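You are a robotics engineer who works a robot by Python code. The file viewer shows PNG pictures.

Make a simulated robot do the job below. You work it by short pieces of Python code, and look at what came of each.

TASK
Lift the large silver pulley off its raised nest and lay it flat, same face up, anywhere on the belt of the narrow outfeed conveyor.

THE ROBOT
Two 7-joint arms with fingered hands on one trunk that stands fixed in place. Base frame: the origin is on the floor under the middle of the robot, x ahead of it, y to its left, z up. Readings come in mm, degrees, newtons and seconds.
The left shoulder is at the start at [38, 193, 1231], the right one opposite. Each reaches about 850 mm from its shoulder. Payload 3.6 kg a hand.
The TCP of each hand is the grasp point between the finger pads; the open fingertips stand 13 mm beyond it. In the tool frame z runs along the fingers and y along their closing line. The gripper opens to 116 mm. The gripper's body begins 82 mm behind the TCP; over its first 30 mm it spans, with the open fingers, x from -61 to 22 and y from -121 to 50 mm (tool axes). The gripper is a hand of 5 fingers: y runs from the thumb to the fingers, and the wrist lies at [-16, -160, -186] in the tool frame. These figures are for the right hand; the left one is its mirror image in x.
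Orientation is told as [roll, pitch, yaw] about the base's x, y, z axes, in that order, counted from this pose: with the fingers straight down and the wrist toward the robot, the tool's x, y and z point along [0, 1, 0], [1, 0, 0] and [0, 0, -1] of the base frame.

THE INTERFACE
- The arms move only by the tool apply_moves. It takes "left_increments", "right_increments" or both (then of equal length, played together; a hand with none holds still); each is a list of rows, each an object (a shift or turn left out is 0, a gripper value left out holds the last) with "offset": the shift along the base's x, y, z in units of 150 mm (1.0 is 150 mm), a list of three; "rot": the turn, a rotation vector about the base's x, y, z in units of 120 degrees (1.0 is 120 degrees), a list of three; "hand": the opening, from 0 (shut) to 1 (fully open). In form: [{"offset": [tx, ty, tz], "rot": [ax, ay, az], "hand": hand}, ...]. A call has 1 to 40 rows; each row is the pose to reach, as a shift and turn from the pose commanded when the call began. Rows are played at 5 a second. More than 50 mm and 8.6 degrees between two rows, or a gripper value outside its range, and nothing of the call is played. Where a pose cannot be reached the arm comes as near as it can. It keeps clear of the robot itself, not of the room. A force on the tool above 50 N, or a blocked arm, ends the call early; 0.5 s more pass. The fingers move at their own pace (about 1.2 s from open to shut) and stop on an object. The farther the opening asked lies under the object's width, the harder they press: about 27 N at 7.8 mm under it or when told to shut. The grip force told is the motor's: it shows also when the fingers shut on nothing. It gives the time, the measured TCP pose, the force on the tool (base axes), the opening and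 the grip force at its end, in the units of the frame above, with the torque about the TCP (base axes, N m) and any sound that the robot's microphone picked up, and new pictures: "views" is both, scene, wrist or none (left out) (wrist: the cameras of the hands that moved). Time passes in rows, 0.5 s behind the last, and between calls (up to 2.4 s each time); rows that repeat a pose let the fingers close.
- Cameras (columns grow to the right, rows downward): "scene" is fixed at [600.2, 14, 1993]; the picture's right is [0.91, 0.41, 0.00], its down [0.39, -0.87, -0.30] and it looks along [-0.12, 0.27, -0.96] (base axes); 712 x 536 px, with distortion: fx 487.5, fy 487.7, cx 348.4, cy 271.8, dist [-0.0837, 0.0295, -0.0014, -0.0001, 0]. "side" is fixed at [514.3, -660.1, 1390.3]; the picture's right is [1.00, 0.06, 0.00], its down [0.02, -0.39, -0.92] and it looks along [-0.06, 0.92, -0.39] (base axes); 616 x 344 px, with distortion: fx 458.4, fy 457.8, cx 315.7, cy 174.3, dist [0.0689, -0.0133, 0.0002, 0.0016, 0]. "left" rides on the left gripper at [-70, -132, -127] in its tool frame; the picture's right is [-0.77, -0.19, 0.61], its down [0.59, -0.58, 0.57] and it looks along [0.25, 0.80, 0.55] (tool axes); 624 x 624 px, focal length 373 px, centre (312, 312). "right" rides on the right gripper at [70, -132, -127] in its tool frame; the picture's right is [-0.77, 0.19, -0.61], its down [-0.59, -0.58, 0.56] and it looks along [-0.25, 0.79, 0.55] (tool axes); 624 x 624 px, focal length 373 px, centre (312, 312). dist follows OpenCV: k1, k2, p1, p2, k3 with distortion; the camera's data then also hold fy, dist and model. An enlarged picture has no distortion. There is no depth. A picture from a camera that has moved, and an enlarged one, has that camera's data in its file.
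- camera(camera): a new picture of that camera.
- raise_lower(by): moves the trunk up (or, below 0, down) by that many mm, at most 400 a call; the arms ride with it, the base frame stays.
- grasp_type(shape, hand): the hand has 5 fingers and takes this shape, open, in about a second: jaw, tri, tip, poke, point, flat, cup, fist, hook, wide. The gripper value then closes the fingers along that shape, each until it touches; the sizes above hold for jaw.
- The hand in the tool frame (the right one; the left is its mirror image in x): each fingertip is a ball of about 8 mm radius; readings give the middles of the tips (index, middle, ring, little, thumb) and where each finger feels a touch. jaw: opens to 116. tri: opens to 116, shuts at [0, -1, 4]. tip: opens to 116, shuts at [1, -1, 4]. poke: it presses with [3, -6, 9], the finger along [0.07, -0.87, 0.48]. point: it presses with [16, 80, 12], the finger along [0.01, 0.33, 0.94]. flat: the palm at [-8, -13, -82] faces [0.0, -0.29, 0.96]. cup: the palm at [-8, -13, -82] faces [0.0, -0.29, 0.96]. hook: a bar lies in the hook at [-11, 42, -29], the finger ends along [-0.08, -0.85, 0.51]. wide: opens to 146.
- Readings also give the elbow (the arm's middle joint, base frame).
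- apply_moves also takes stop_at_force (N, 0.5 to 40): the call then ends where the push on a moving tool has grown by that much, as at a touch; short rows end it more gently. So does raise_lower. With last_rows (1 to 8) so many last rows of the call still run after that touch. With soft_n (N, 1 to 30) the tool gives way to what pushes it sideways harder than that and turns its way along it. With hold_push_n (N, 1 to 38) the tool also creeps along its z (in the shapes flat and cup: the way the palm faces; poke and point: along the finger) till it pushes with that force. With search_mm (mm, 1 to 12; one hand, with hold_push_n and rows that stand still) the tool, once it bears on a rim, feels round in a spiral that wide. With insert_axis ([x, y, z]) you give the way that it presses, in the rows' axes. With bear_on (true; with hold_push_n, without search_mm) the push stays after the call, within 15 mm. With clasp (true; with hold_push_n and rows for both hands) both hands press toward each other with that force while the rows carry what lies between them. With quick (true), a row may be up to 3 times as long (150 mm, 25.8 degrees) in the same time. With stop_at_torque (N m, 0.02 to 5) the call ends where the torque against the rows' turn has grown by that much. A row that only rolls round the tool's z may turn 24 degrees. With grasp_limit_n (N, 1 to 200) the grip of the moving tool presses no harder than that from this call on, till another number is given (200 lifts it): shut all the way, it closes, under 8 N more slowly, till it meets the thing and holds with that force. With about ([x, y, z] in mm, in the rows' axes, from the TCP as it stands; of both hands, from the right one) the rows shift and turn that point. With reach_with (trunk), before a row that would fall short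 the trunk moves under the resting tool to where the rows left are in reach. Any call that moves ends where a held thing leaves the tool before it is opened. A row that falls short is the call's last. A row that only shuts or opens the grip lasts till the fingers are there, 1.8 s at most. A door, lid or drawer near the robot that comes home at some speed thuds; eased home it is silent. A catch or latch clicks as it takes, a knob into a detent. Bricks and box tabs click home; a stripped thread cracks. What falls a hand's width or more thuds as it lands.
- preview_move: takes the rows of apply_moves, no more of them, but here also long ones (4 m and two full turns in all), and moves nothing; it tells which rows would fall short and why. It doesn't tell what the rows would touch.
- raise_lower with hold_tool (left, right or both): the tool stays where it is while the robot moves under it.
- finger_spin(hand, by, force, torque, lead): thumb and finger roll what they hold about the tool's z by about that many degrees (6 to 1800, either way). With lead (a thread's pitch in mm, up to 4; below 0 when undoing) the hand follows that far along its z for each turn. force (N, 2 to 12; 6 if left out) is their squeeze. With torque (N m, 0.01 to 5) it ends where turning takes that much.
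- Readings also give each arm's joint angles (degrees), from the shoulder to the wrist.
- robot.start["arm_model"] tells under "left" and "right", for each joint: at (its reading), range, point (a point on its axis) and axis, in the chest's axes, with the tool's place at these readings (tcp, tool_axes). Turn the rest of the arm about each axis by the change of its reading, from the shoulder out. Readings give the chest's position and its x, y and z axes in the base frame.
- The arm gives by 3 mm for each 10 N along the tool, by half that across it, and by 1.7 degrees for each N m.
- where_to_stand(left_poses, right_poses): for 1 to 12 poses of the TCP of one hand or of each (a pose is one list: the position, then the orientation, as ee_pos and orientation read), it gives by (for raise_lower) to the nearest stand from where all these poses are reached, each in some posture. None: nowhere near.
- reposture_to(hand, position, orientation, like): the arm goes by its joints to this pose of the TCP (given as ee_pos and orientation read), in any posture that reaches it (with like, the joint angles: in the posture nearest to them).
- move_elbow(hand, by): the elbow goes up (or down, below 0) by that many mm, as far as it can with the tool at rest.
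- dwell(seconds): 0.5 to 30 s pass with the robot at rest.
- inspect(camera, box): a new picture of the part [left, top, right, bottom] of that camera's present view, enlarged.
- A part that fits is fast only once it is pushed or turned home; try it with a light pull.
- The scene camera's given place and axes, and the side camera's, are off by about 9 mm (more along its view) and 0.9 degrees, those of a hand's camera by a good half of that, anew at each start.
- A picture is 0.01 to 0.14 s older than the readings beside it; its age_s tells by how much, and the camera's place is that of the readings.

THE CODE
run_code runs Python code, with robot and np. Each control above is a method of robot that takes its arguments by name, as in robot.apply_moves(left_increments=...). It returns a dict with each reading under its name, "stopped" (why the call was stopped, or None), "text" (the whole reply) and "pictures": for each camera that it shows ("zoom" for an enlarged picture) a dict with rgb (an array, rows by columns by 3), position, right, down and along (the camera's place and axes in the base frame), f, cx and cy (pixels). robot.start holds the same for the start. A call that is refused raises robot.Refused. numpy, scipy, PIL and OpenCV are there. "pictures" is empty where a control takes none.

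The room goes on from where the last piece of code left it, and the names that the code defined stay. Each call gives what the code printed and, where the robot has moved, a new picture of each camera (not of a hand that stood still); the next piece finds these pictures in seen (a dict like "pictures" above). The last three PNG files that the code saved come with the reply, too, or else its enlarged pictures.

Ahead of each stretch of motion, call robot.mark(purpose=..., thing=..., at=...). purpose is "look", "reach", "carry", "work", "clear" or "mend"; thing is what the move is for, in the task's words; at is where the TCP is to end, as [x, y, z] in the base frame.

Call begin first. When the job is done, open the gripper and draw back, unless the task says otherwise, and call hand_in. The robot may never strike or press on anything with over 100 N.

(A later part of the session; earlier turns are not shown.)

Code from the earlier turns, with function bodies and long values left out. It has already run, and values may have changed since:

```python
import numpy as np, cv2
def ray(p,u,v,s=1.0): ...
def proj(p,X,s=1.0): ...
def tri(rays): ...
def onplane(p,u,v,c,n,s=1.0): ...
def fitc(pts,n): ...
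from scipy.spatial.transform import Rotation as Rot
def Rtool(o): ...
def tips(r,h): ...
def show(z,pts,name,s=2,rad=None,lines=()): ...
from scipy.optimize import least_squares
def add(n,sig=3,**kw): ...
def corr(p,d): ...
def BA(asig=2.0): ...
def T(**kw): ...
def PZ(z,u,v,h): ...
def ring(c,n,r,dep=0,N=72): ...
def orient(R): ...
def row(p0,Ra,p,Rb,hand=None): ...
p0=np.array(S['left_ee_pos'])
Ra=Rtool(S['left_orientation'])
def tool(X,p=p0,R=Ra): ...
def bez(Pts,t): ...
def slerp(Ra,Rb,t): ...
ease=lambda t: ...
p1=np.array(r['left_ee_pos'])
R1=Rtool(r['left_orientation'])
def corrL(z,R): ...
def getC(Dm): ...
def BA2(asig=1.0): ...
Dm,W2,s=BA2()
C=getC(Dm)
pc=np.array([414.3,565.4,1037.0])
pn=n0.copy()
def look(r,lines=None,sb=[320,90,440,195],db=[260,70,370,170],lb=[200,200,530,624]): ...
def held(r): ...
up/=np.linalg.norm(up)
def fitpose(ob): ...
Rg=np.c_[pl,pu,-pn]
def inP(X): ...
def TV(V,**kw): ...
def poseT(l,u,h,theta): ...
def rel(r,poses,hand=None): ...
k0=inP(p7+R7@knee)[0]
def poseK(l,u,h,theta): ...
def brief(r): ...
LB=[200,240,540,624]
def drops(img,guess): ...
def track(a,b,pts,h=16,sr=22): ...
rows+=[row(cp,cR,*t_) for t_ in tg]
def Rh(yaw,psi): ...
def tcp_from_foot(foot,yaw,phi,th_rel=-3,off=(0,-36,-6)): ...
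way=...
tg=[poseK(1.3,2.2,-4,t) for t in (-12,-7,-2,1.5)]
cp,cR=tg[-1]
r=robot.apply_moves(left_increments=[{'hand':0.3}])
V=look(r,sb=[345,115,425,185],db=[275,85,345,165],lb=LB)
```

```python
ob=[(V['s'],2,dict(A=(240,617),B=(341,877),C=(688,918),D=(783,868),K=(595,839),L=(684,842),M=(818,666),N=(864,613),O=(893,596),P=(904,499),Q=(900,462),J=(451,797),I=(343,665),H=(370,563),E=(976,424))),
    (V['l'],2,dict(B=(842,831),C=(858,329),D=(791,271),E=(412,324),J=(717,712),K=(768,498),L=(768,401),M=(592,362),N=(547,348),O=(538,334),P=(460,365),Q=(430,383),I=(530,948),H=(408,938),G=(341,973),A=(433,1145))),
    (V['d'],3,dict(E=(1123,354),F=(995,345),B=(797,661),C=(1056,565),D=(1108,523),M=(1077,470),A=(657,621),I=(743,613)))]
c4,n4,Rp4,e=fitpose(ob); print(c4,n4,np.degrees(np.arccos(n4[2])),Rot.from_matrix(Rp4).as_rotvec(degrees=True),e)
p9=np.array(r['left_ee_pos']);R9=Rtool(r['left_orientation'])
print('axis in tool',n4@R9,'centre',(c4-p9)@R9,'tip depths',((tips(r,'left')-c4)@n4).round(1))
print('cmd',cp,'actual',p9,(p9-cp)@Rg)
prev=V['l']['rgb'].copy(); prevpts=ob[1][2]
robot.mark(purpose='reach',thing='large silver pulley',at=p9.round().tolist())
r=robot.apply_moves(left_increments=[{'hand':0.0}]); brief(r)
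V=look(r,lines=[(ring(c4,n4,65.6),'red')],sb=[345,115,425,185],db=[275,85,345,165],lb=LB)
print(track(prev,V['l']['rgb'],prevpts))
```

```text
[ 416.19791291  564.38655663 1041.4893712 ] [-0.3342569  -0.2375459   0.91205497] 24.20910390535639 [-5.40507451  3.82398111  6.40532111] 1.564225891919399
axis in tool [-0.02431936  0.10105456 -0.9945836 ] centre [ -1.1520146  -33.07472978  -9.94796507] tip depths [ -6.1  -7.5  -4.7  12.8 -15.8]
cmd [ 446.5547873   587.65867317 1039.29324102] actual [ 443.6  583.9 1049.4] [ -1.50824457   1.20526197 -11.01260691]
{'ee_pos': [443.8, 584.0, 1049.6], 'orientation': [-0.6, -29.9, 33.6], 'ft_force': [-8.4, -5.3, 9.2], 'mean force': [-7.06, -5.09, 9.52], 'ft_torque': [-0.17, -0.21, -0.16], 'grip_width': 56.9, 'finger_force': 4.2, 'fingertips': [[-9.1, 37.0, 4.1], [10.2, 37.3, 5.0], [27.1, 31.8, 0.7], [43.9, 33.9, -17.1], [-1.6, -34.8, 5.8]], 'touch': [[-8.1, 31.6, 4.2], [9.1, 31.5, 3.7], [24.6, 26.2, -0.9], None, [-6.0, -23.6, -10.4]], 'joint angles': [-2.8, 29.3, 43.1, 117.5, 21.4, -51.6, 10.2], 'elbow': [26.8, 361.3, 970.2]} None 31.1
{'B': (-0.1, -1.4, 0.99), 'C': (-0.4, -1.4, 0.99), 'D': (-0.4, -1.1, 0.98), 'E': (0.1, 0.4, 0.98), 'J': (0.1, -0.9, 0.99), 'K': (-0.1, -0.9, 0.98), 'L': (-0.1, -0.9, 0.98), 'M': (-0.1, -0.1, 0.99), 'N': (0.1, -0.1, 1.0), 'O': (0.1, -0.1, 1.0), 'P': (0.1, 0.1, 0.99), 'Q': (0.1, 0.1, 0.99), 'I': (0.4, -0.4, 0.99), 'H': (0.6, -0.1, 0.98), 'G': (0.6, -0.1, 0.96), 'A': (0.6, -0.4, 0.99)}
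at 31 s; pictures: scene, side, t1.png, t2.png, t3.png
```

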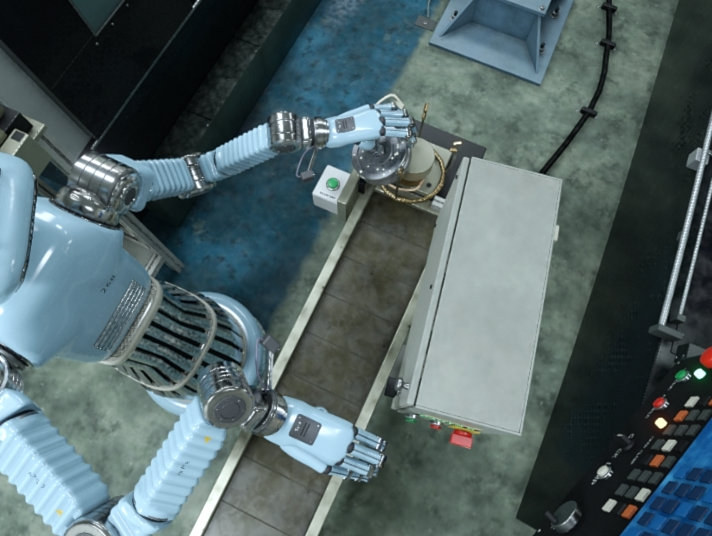

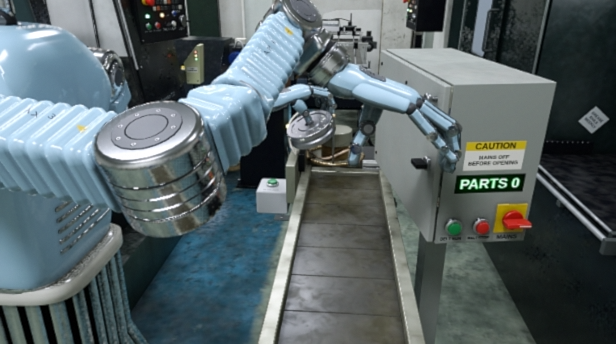

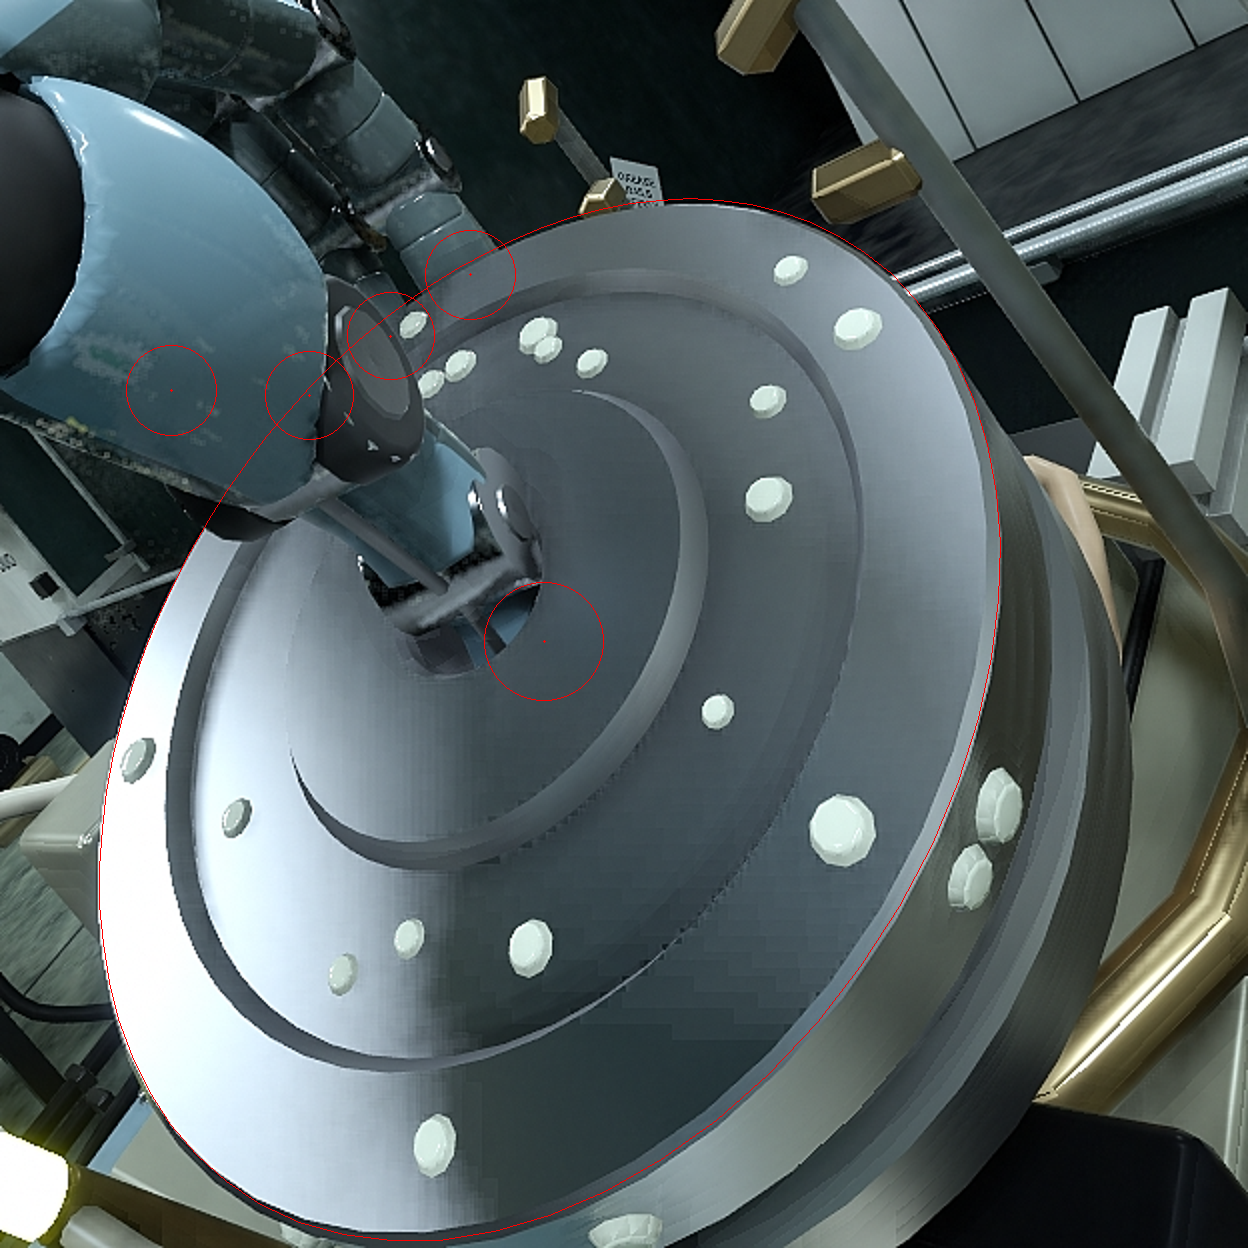

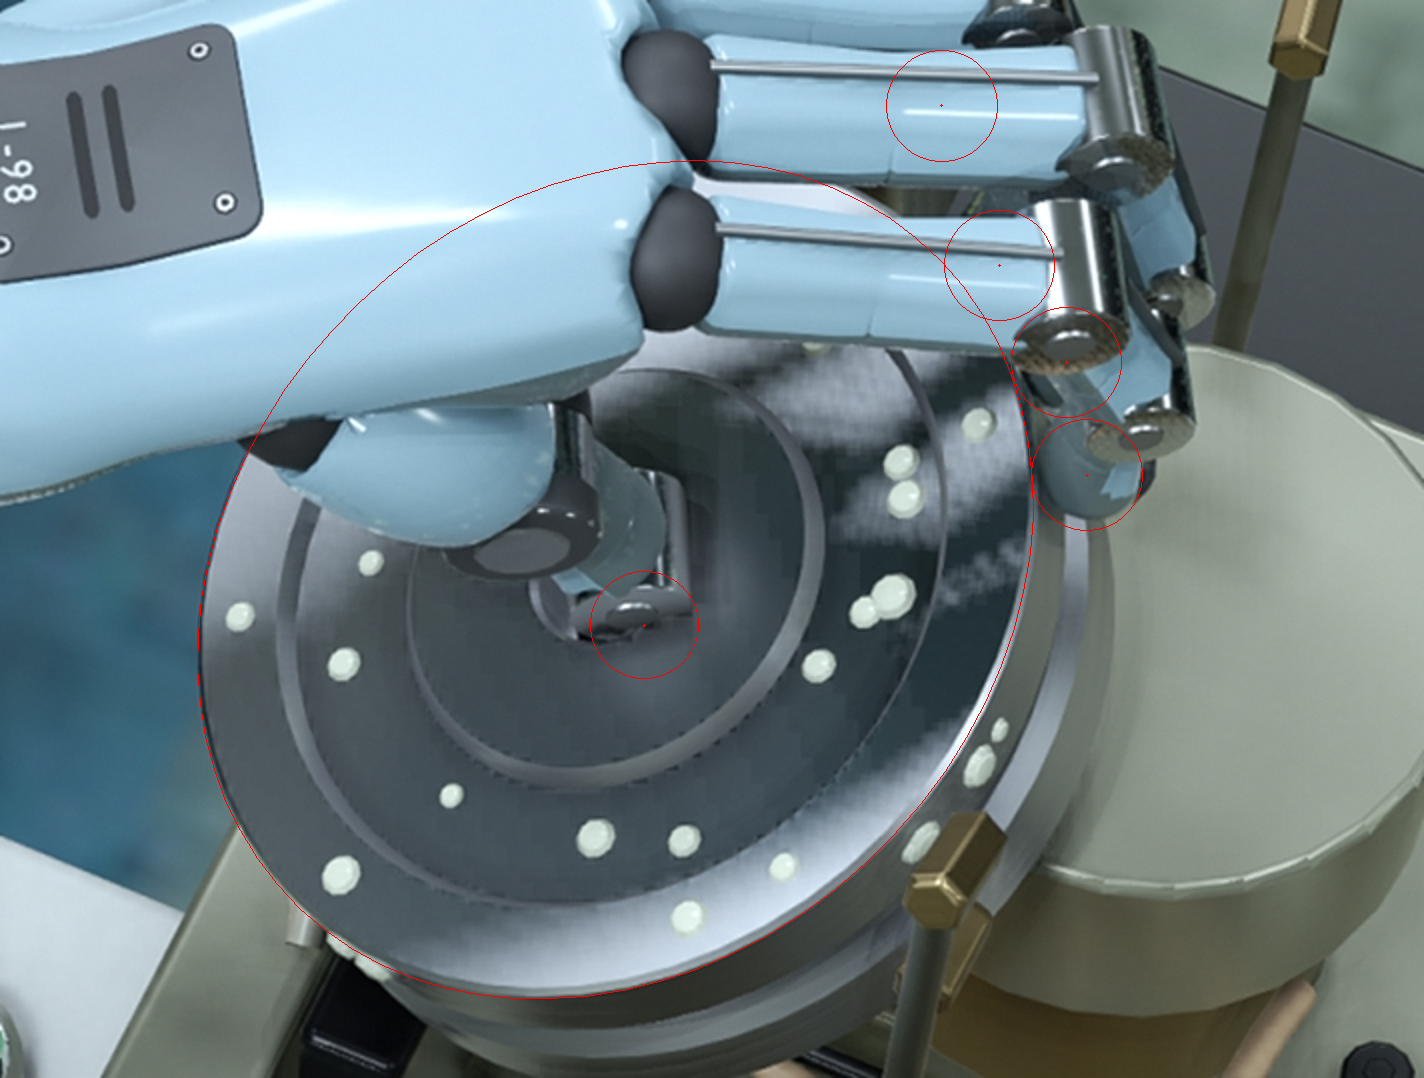

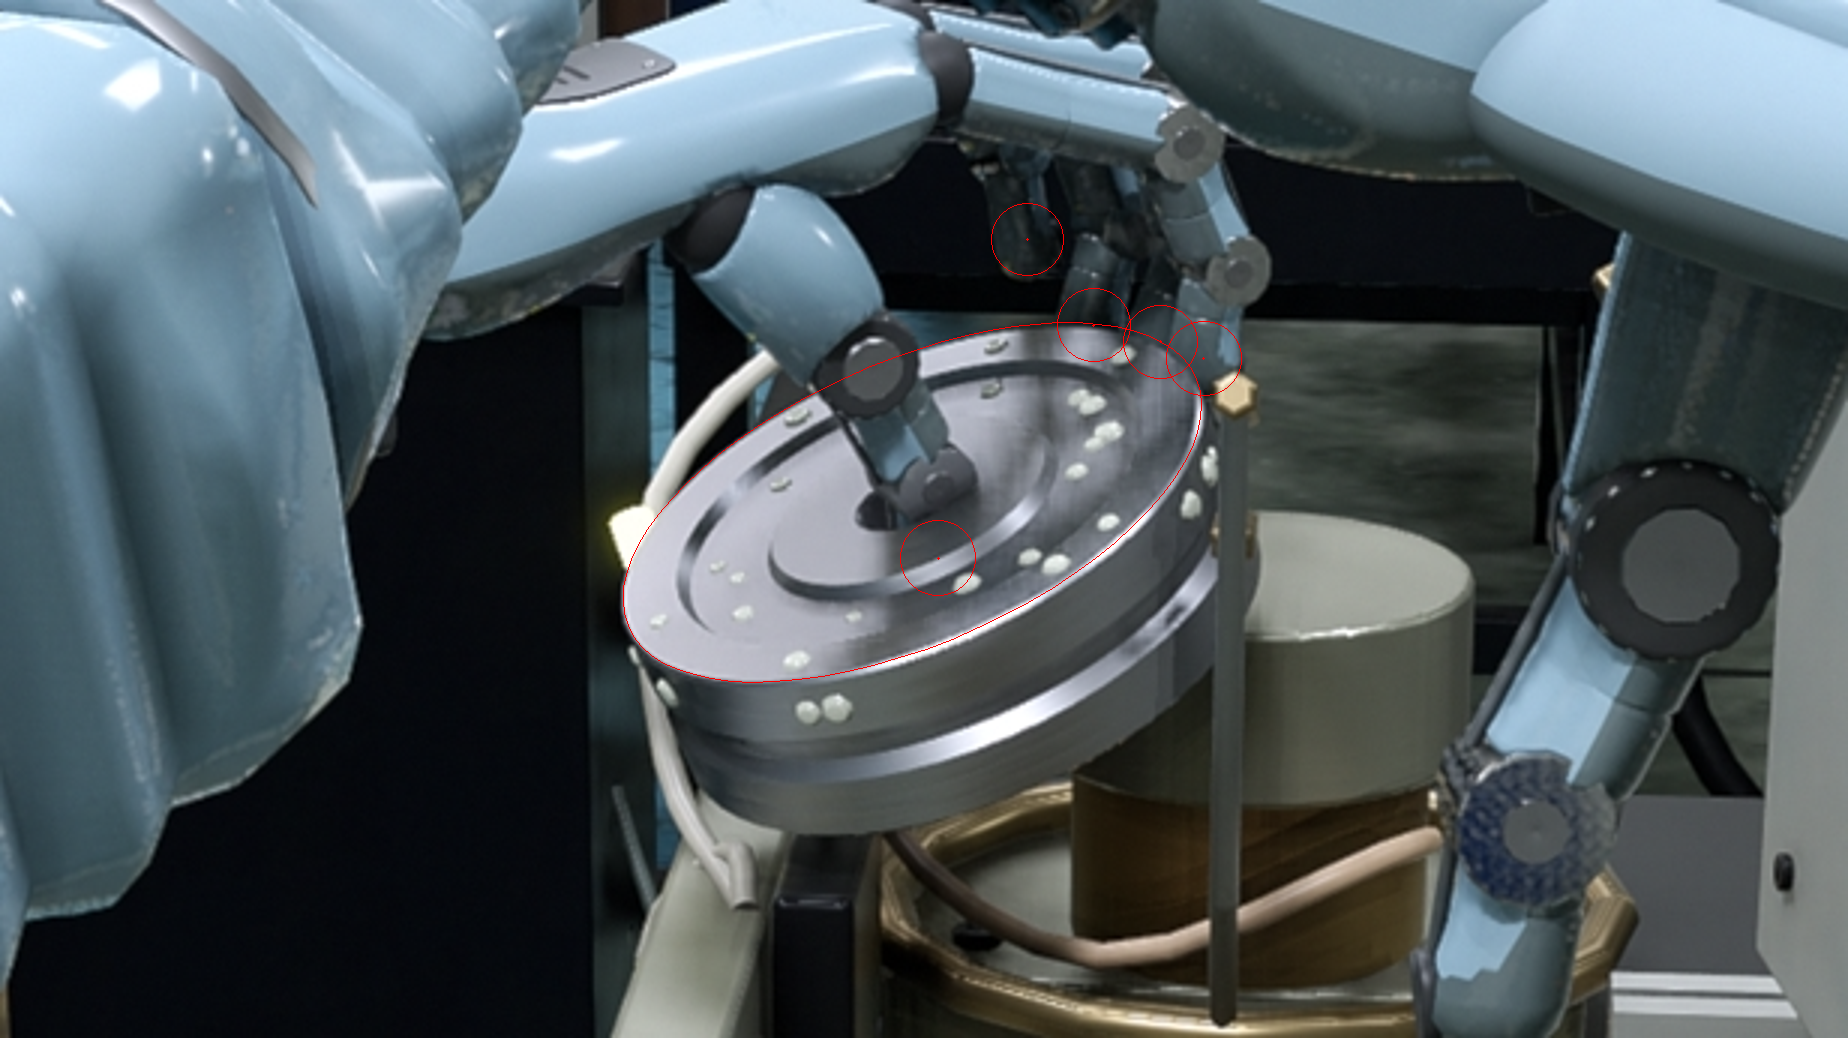

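```python
prev=V['l']['rgb'].copy()
tg=[poseK(1.3,2.0,h,t) for h,t in ((-1,2),(2,2.5),(4,3))]
robot.mark(purpose='reach',thing='large silver pulley',at=tg[-1][0].round().tolist())
r=robot.apply_moves(left_increments=[row(cp,cR,*t_) for t_ in tg]); brief(r)
cp,cR=tg[-1]
V=look(r,lines=[(ring(c4,n4,65.6),'red')],sb=[345,115,425,185],db=[275,85,345,165],lb=LB)
print(track(prev,V['l']['rgb'],prevpts))
```

```text
{'ee_pos': [443.6, 583.6, 1049.6], 'orientation': [-0.5, -28.5, 33.6], 'ft_force': [-1.7, -2.2, 2.2], 'ft_torque': [0.0, -0.41, -0.07], 'grip_width': 56.9, 'finger_force': 5.2, 'fingertips': [[-8.4, 37.8, 4.1], [10.2, 37.3, 5.0], [27.1, 31.8, 0.7], [43.9, 33.9, -17.1], [-1.6, -34.8, 5.8]], 'touch': [[-7.3, 31.5, 3.9], [9.4, 30.5, 3.6], [25.2, 26.1, -1.6], None, [-4.7, -23.5, -8.6]], 'joint angles': [-2.6, 30.1, 43.2, 118.1, 21.7, -54.1, 10.7], 'elbow': [27.4, 366.6, 971.6]} None 32.2
{'B': (10.1, -0.6, 0.99), 'C': (2.6, 1.6, 0.99), 'D': (1.6, 1.6, 0.98), 'E': (-0.4, 0.6, 0.96), 'J': (7.1, 0.4, 0.98), 'K': (4.4, 0.6, 0.98), 'L': (2.9, 1.1, 0.98), 'M': (0.6, 1.4, 0.96), 'N': (0.4, 1.1, 0.98), 'O': (0.1, 1.1, 0.98), 'P': (-0.1, 1.1, 0.98), 'Q': (0.1, 0.9, 0.96), 'I': (9.1, 0.6, 0.98), 'H': (7.9, 1.4, 0.98), 'G': (7.9, 2.1, 0.88), 'A': (11.9, 1.1, 0.98)}
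at 32 s; pictures: scene, side, t1.png, t2.png, t3.png
```

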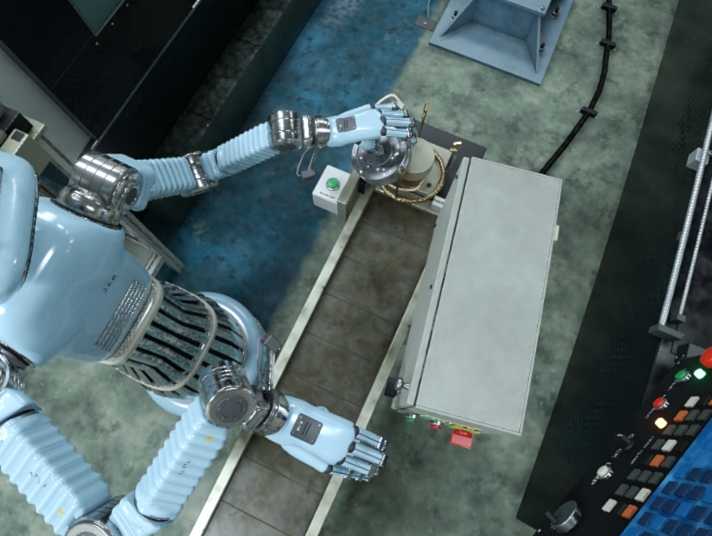

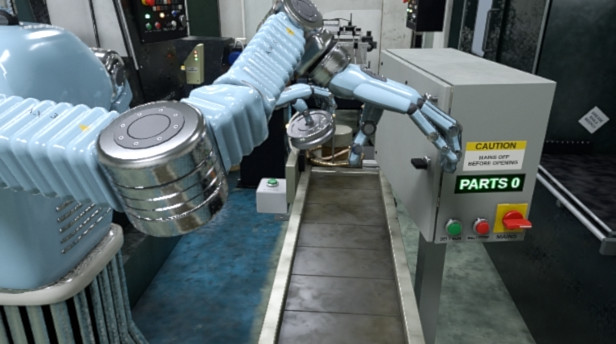

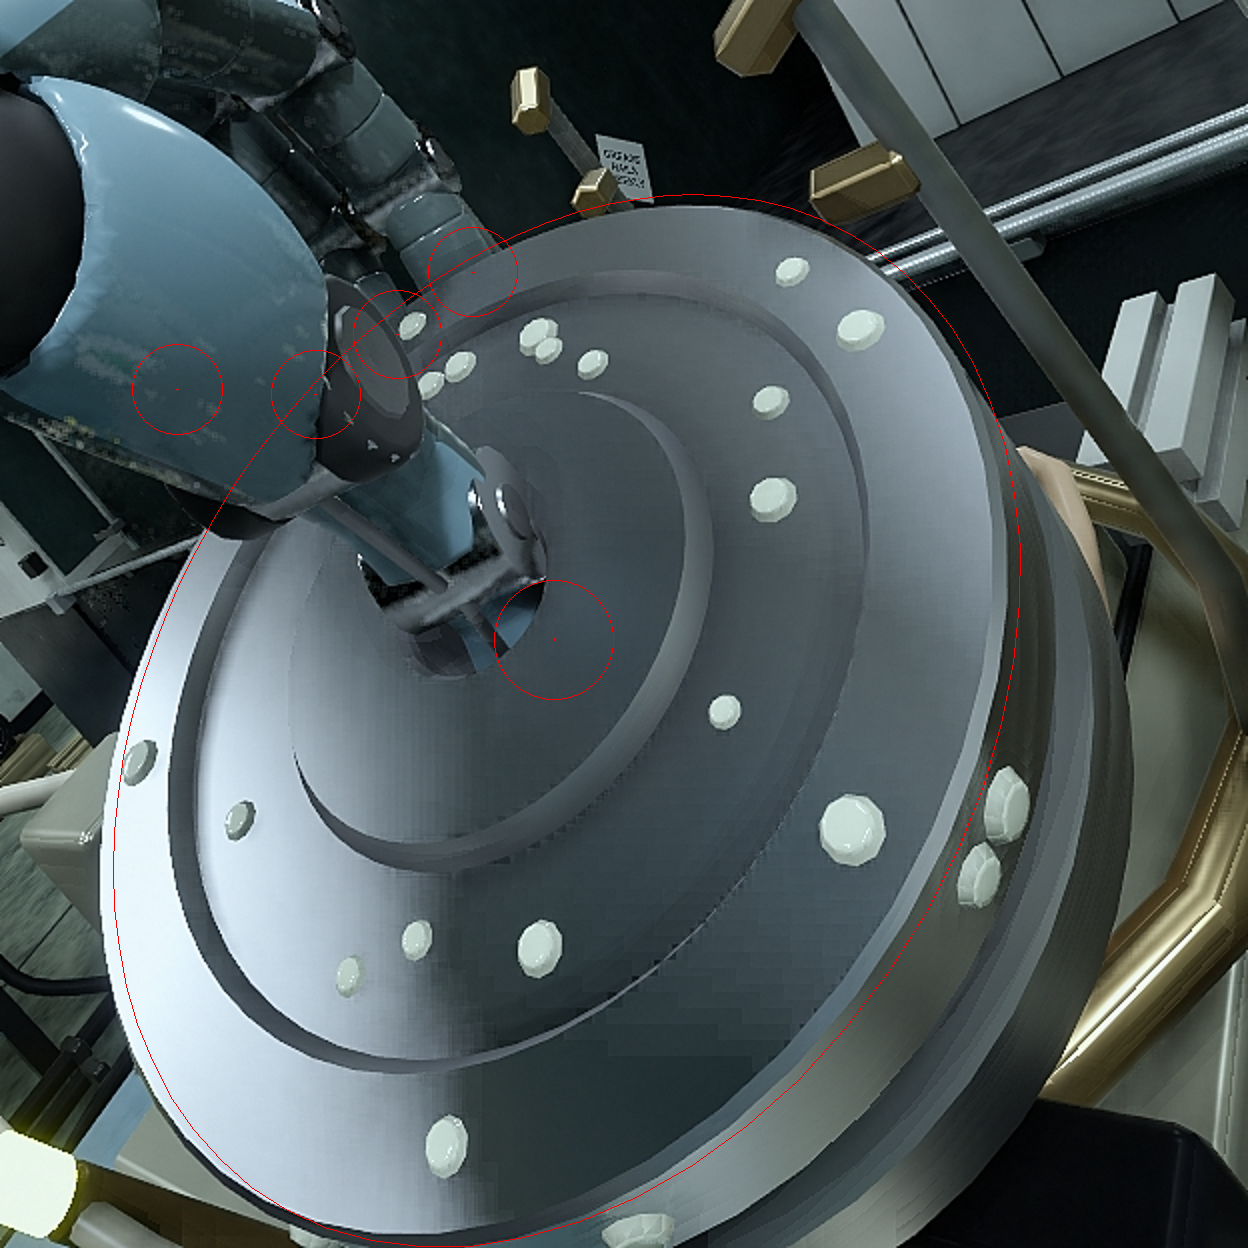

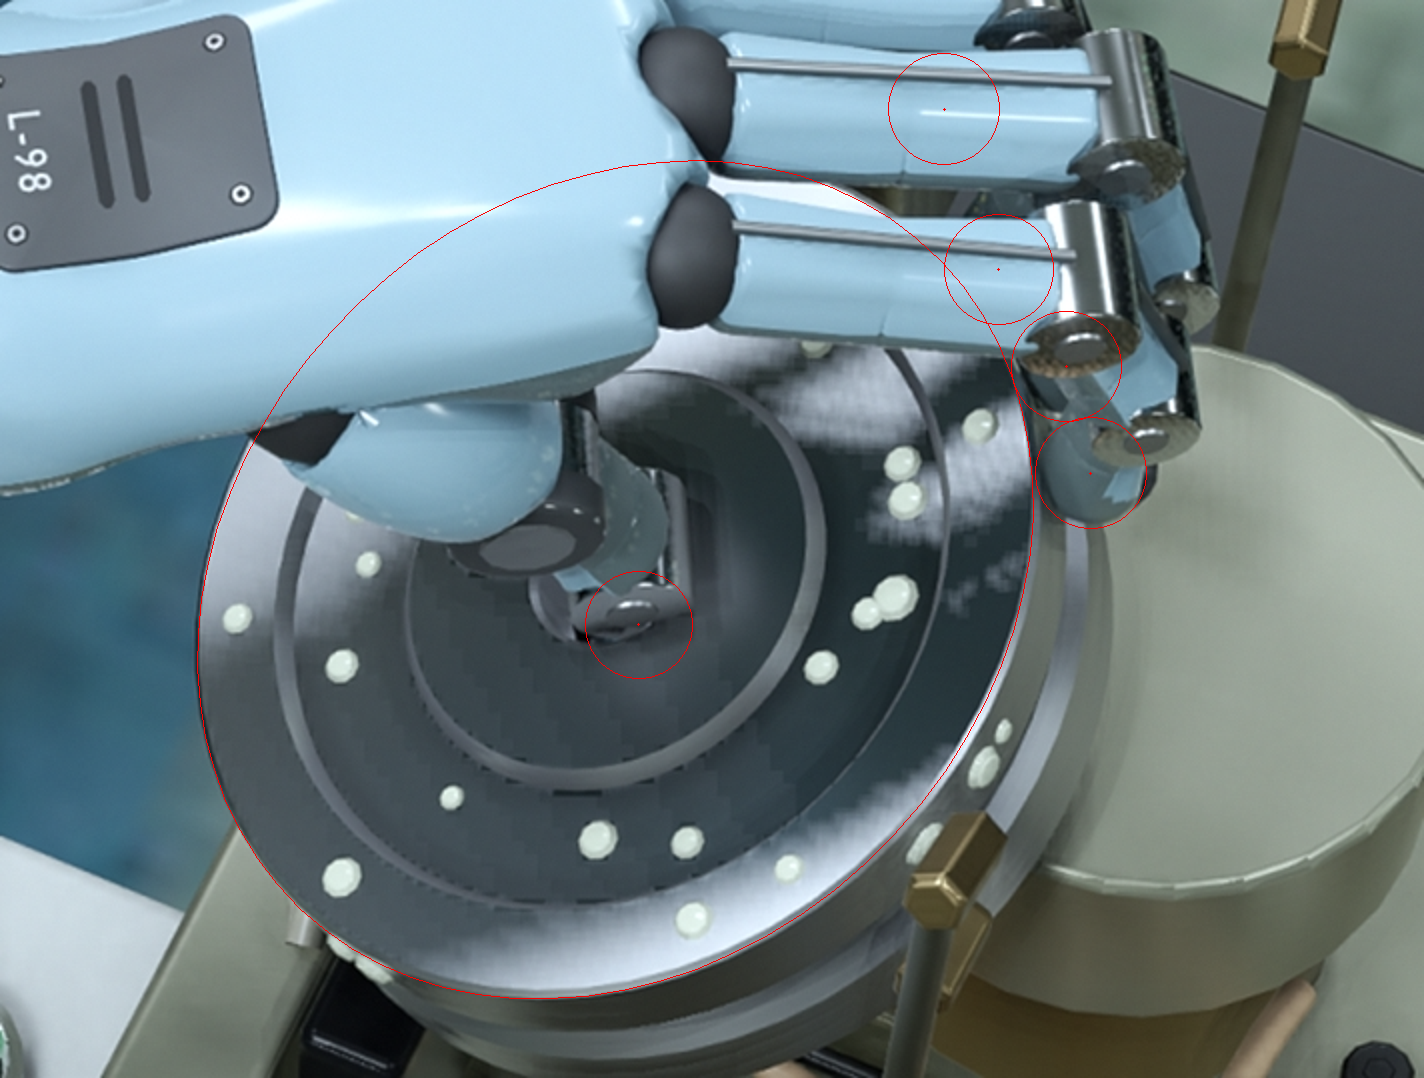

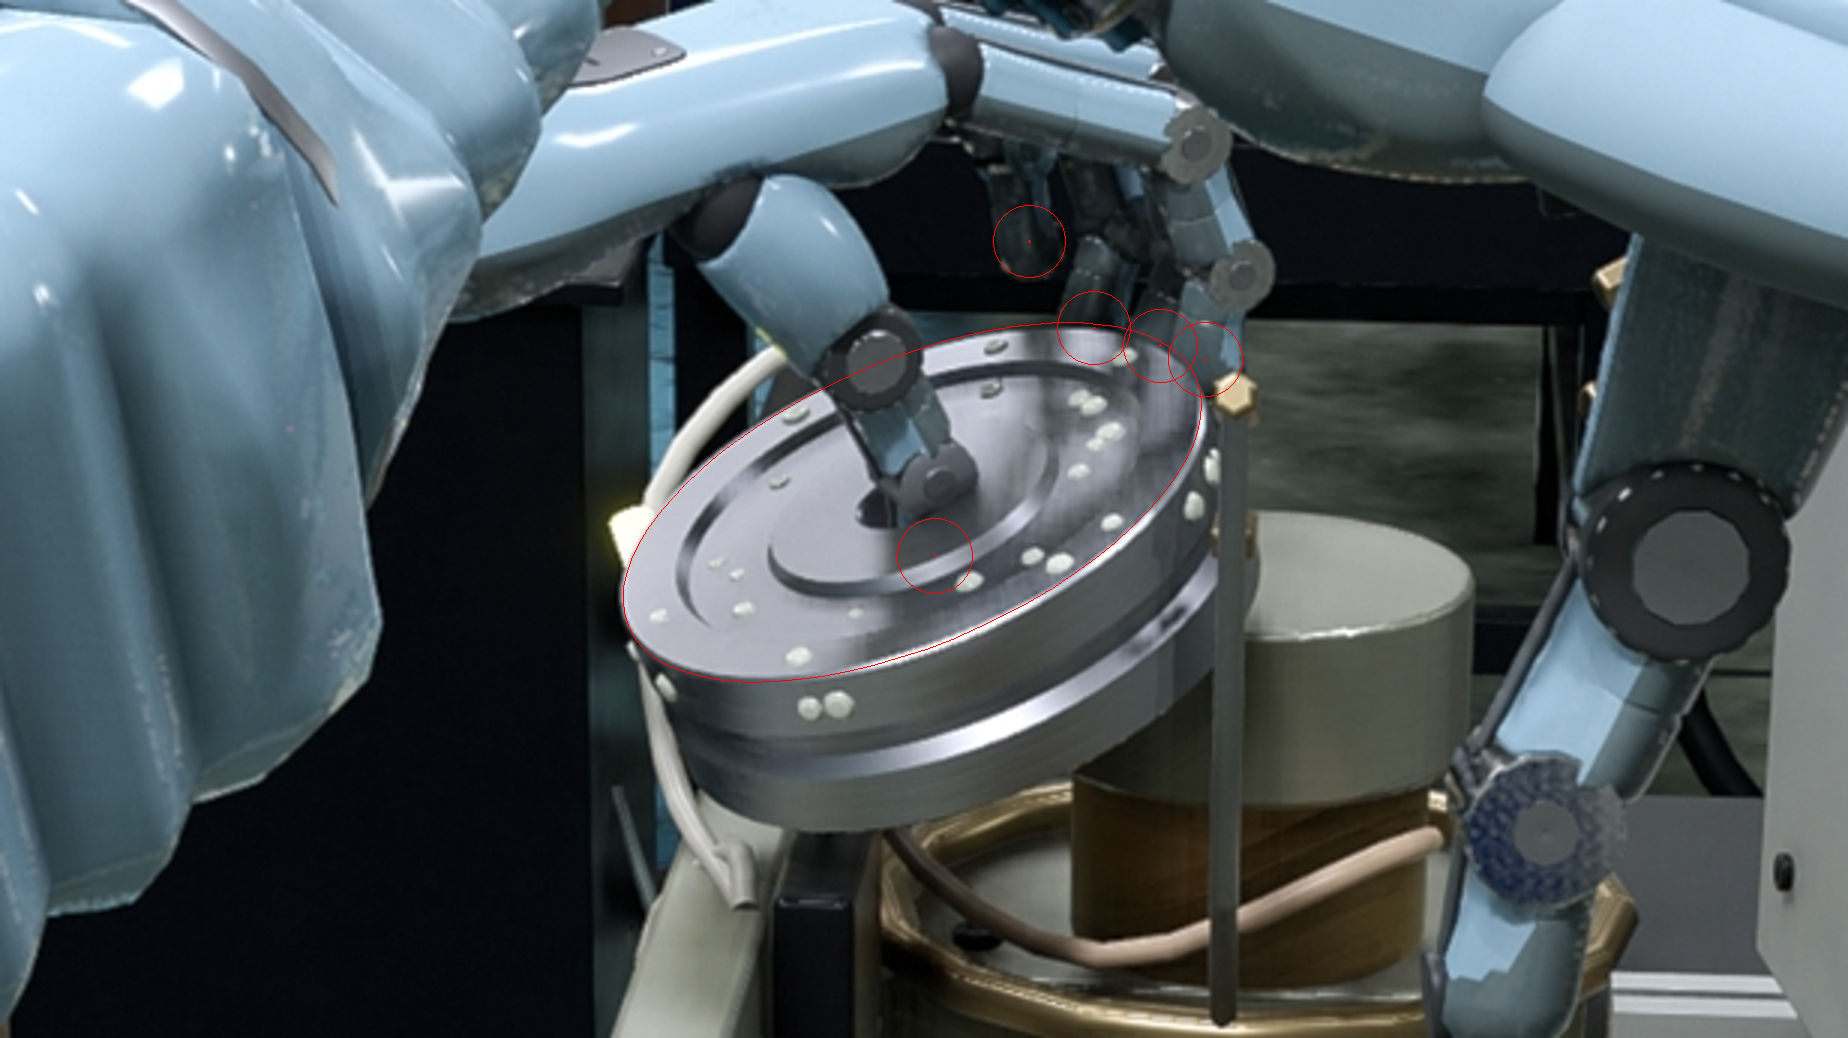

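```python
def camtool(c,p,R): return (c['position']-p)@R,np.c_[c['right'],c['down'],c['along']].T@R
pA=np.array(r['left_ee_pos']);RA=Rtool(r['left_orientation'])
smp=[camtool(C['lf'],p0,Ra),camtool(C['l2'],p1,R1),camtool(V['l'],pA,RA)]
print([s_[0].round(1) for s_ in smp])
cpos=np.mean([s_[0] for s_ in smp],0); U,_,Vt=np.linalg.svd(np.mean([s_[1] for s_ in smp],0)); cax=U@Vt
HC=dict(position=cpos,right=cax[0],down=cax[1],along=cax[2],f=V['l']['f'],cx=V['l']['cx'],cy=V['l']['cy'])
Mod={k:(W2[k]-pc)@Rg for k in 'ABCDEFGHIJKLMNOPQR'}
def inhand(pts):
    def res(x):
        R=Rot.from_rotvec(x[3:]).as_matrix()
        return np.concatenate([proj(HC,x[:3]+R@Mod[k],2)[0]-v for k,v in pts.items()])
    s=least_squares(res,[0,-35,-8,0,0,0],x_scale=[1,1,1,.01,.01,.01],loss='soft_l1',f_scale=2)
    R=Rot.from_rotvec(s.x[3:]).as_matrix(); c=s.x[:3]; a=R[:,2]
    print('centre',c.round(1),'pitch/roll',np.degrees([np.arcsin(a[1]),np.arcsin(a[0])]).round(1),'thumb depth',round((np.array([-1,-35.3,5.3])-c)@a,1),'finger depth',round((np.array([0,36,4.5])-c)@a,1),'rms',np.sqrt(np.mean(s.fun**2)).round(1))
    return c,a
print('first seat');inhand(dict(B=(848,943),C=(889,393),D=(822,316),E=(428,319),J=(726,790),K=(788,565),L=(791,456),M=(611,386),N=(566,365),O=(556,346),P=(476,369),Q=(444,386),I=(531,1011),H=(412,980),G=(346,1007),A=(433,1205)))
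print('slipped');inhand(dict(B=(894,971),C=(909,414),D=(836,332),E=(434,330),J=(763,814),K=(813,587),L=(811,476),M=(624,400),N=(577,377),O=(566,359),P=(485,381),Q=(455,398),I=(581,1034),H=(459,1005),G=(395,1032),A=(496,1227)))
def upd(prev,cur,pts):
    t=track(prev,cur,pts); return {k:(pts[k][0]+v[0],pts[k][1]+v[1]) for k,v in t.items() if v[2]>0.85}
cur=upd(prev,V['l']['rgb'],prevpts); print('now');inhand(cur)
prev=V['l']['rgb'].copy(); prevpts=cur
robot.mark(purpose='reach',thing='large silver pulley',at=pA.round().tolist())
r=robot.apply_moves(left_increments=[{'hand':0.3}],grasp_limit_n=200); brief(r)
def hand_look():
    return robot.inspect(camera='left',box=LB)['pictures']['zoom']['rgb']
img=hand_look(); cur=upd(prev,img,prevpts); inhand(cur)
```

```text
[array([ -65.6, -126.8, -128.6]), array([ -64.1, -127.3, -126.7]), array([ -62. , -127.7, -125.9])]
first seat
centre [ -0.4 -35.1  -7.8] pitch/roll [-1.6  1.7] thumb depth 13.1 finger depth 10.3 rms 0.6
slipped
centre [ -0.6 -36.3  -2.5] pitch/roll [1.9 0.6] thumb depth 7.8 finger depth 9.4 rms 0.7
now
centre [ -1.9 -32.  -10.2] pitch/roll [-5.3  2. ] thumb depth 15.8 finger depth 8.5 rms 0.7
{'ee_pos': [443.2, 583.4, 1049.5], 'orientation': [-0.3, -28.4, 33.4], 'ft_force': [-0.9, -2.2, 2.8], 'mean force': [-1.43, -2.06, 2.95], 'ft_torque': [0.02, -0.43, -0.05], 'grip_width': 59.7, 'finger_force': 4.9, 'fingertips': [[-7.9, 37.7, 4.4], [10.2, 37.3, 5.0], [27.1, 31.8, 0.7], [43.9, 33.9, -17.1], [-1.5, -35.2, 5.9]], 'touch': [[-7.5, 30.4, 3.5], [9.0, 30.3, 3.7], [24.6, 25.0, -1.0], None, [-4.5, -25.4, -8.6]], 'joint angles': [-2.7, 30.2, 43.1, 118.1, 21.8, -54.1, 10.6], 'elbow': [25.3, 366.7, 970.5]} None 32.8
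centre [ -0.9 -33.3  -9.4] pitch/roll [-3.4  0.9] thumb depth 14.8 finger depth 9.8 rms 0.6
at 33 s; pictures: scene, side, 131_zoom.png
```

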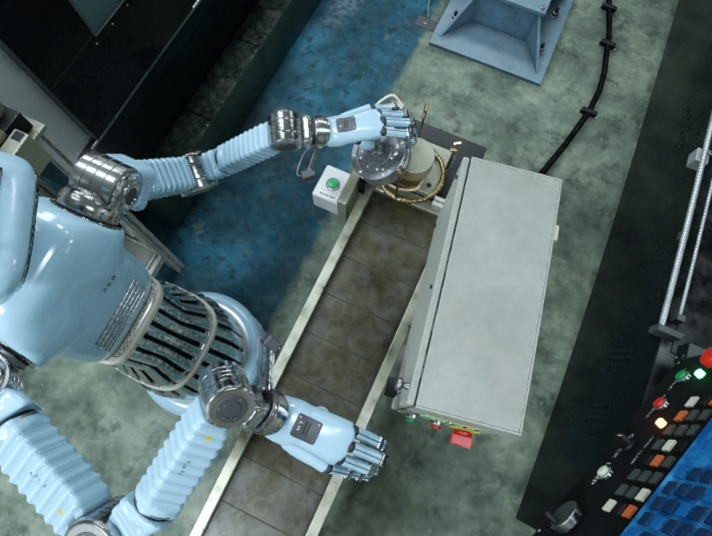

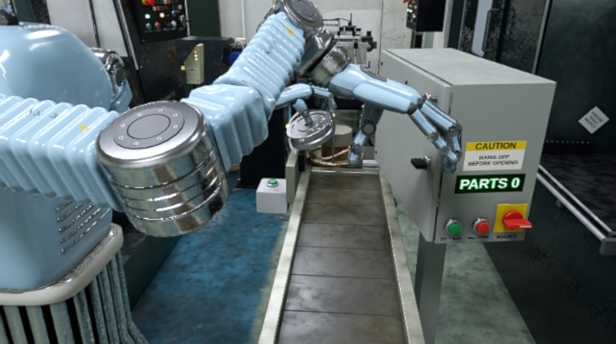

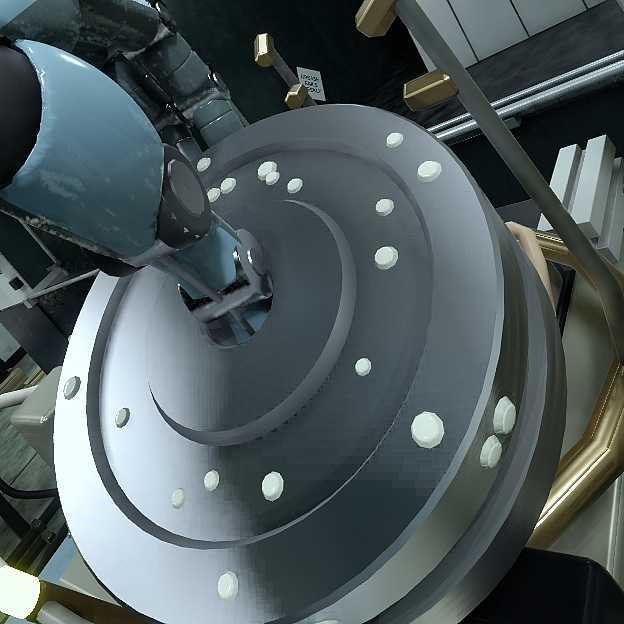

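```python
prev=img; prevpts=cur
r=robot.dwell(seconds=0.8); brief(r)
img=hand_look(); cur=upd(prev,img,prevpts); inhand(cur)
```

```text
{'ee_pos': [443.2, 583.4, 1049.4], 'orientation': [-0.3, -28.5, 33.4], 'ft_force': [-1.4, -3.2, 4.4], 'mean force': [-1.02, -2.64, 3.3], 'ft_torque': [0.02, -0.44, -0.03], 'grip_width': 59.7, 'finger_force': 5.0, 'fingertips': [[-7.9, 37.7, 4.4], [10.2, 37.3, 5.0], [27.1, 31.8, 0.7], [43.9, 33.9, -17.1], [-1.5, -35.2, 5.9]], 'touch': [[-7.3, 31.4, 3.9], [9.3, 29.8, 4.4], [25.5, 27.0, -1.1], None, [-4.9, -24.9, -8.9]], 'joint angles': [-2.7, 30.2, 43.1, 118.1, 21.8, -54.0, 10.6], 'elbow': [25.3, 366.7, 970.5]} None 33.6
centre [ -0.9 -33.3  -9.4] pitch/roll [-3.4  0.8] thumb depth 14.8 finger depth 9.8 rms 0.6
at 34 s; pictures: scene, side, 134_zoom.png
```

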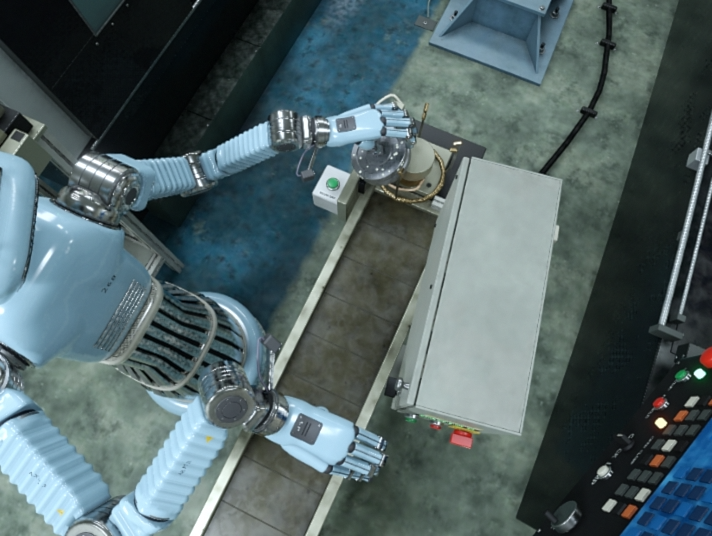

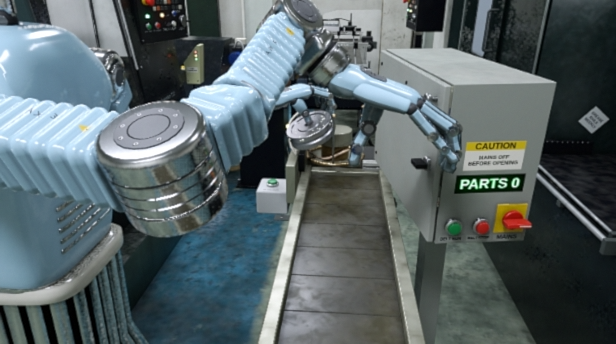

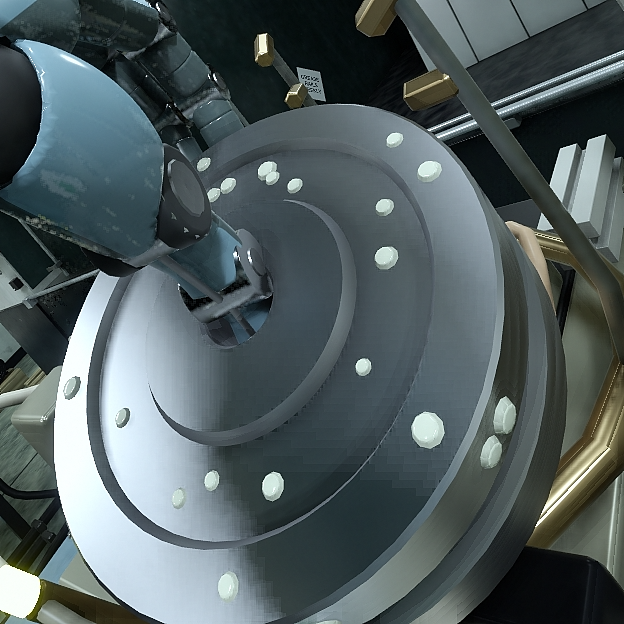

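```python
def align(a,b):
    v=np.cross(a,b); s_=np.linalg.norm(v); return Rot.from_rotvec(v/s_*np.arctan2(s_,a@b)).as_matrix() if s_>1e-9 else np.eye(3)
ct,at=inhand(cur); prev=img; prevpts=cur
pA=np.array(r['left_ee_pos']);RA=Rtool(r['left_orientation'])
cw=pA+RA@ct; nw=-RA@at; print(cw,nw,np.degrees(np.arccos(nw[2])),cp-pA,Rot.from_matrix(cR@RA.T).as_rotvec(degrees=True))
RT=align(nw,pn)@RA; pT=pc+np.array([-0.5,0.6,0.8])-RT@ct
print(pT,orient(RT))
tg=[(cp+(pT-cp)*t,slerp(cR,RT,t)) for t in (0.3,0.7,1.0)]
robot.mark(purpose='carry',thing='large silver pulley',at=[556,224,932])
r=robot.apply_moves(left_increments=[row(cp,cR,*t_,0.0) for t_ in tg]); brief(r)
cp,cR=tg[-1]
img=hand_look(); cur=upd(prev,img,prevpts); inhand(cur)
```

```text
centre [ -0.9 -33.3  -9.4] pitch/roll [-3.4  0.8] thumb depth 14.8 finger depth 9.8 rms 0.6
[ 415.46506005  564.07604411 1041.7933552 ] [-0.3492041  -0.24162337  0.90535885] 25.128342649852982 [-0.0783791   1.99152526 -4.23396459] [-0.37306303  1.04647575  0.18009391]
[ 440.87751415  584.79030843 1048.48811241] [ -0.82754955 -33.79807778  33.40579579]
{'ee_pos': [440.9, 583.0, 1049.6], 'orientation': [-1.0, -33.9, 33.4], 'ft_force': [-2.3, -3.8, 0.3], 'ft_torque': [-0.04, -0.13, 0.03], 'grip_width': 59.2, 'finger_force': 5.2, 'fingertips': [[-8.3, 36.5, 5.3], [10.2, 35.9, 4.7], [28.7, 30.8, 0.0], [43.9, 33.9, -17.1], [0.2, -37.3, 5.5]], 'touch': [[-7.3, 28.7, 5.2], [9.3, 28.5, 4.0], None, None, [2.8, -38.2, 5.1]], 'joint angles': [-4.4, 26.7, 43.4, 118.4, 21.4, -45.8, 9.2], 'elbow': [18.9, 351.8, 961.1]} None 34.5
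centre [ -0.8 -34.6  -8.8] pitch/roll [-4.1  1.4] thumb depth 14.1 finger depth 8.3 rms 0.7
at 34 s; pictures: scene, left, side, 137_zoom.png
```

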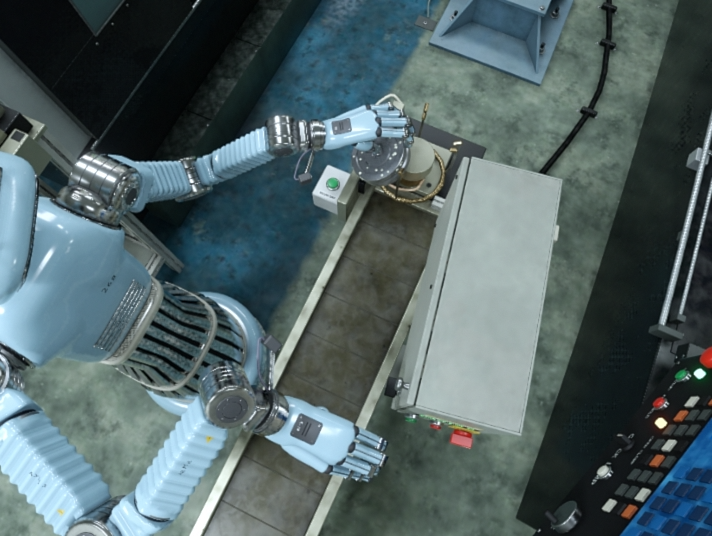

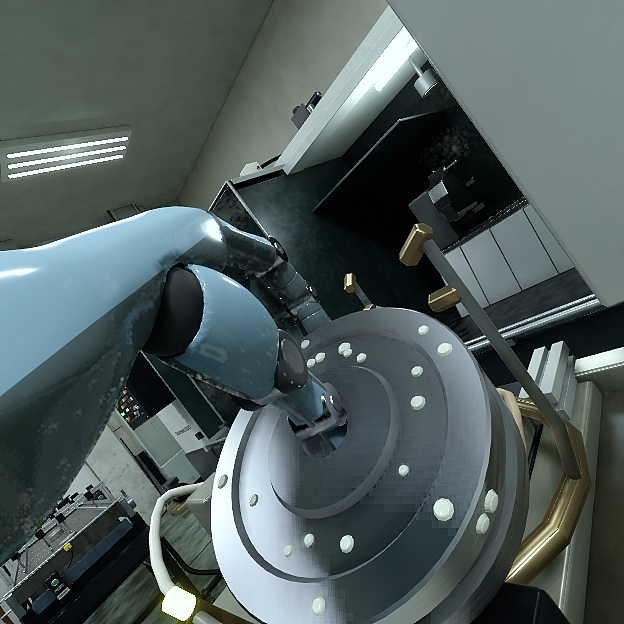

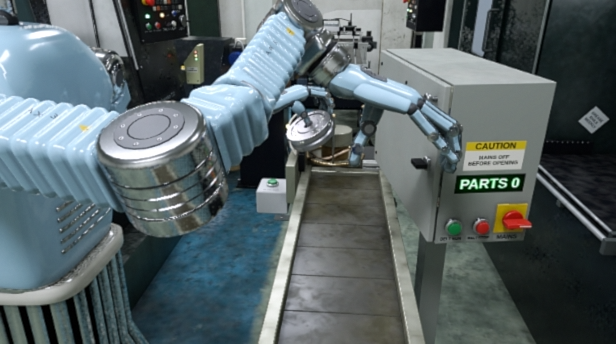

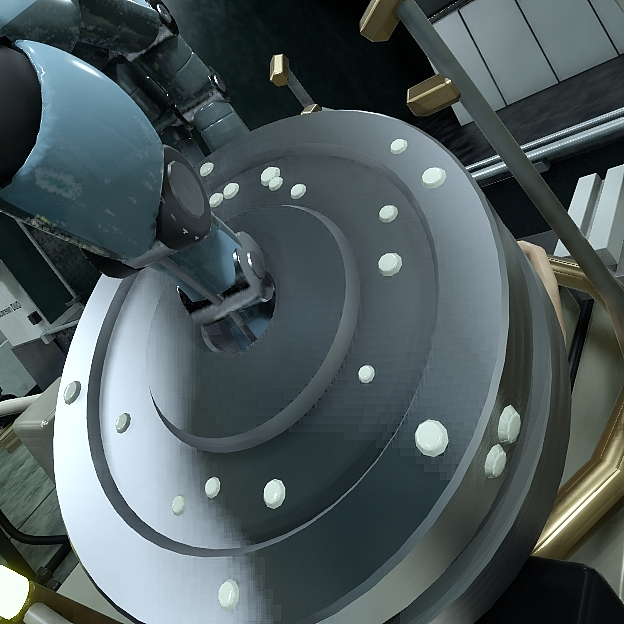

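```python
prev=img; prevpts=cur
r=robot.apply_moves(left_increments=[{'hand':0.3}],grasp_limit_n=200); print(r['text'])
img=hand_look(); cur=upd(prev,img,prevpts); inhand(cur)
```

```text
clock: 35.6
left_ee_pos: [440.0, 583.1, 1050.2]
left_orientation: [-1.5, -34.3, 33.6]
left_ft_force: [-2.7, -2.8, -0.5]
left_mean force: [-2.43, -1.56, 0.13]
left_ft_torque: [0.03, -0.18, -0.06]
left_grip_width: 56.7
left_finger_force: 4.5
left_shape: jaw
left_fingertips: [[-8.3, 36.5, 5.3], [10.2, 35.9, 4.7], [28.7, 30.8, 0.0], [43.9, 33.9, -17.1], [0.2, -36.1, 5.9]]
left_touch: [[-8.2, 29.8, 5.5], [8.4, 30.0, 3.5], [25.0, 25.1, -0.9], -, [2.5, -36.1, 1.8]]
left_joint angles: [-4.6, 26.3, 43.4, 118.5, 21.6, -45.0, 9.1]
left_elbow: [14.4, 350.2, 960.3]
right_ee_pos: [598.5, -9.5, 1153.2]
right_orientation: [-0.1, 0.0, 0.0]
right_ft_force: [0.2, 0.5, -0.3]
right_mean force: [0.04, -0.19, -0.24]
right_ft_torque: [-0.02, 0.0, 0.05]
right_grip_width: 115.8
right_finger_force: 0.0
right_shape: jaw
right_fingertips: [[9.0, 65.9, 5.1], [-10.4, 65.9, 4.7], [-28.2, 65.4, 0.4], [-44.6, 65.9, -18.8], [0.5, -66.7, 4.0]]
right_joint angles: [83.0, 39.2, -50.1, 102.4, 44.0, -95.6, 67.8]
right_elbow: [354.9, -283.1, 1239.4]
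left joints allow a turn about the tool's z of: [30.0, -220.0]
trunk travel left (down, up): [-425.0, 337.0]
chest position: [20.2, 0.7, 1233.3]
chest axes: [[0.998, 0.0004, -0.0639], [-0.0004, 1.0, -0.0001], [0.0639, 0.0001, 0.998]]
centre [ -0.6 -34.   -9. ] pitch/roll [-5.   1.9] thumb depth 14.3 finger depth 7.4 rms 0.6
at 36 s; pictures: scene, side, 140_zoom.png
```

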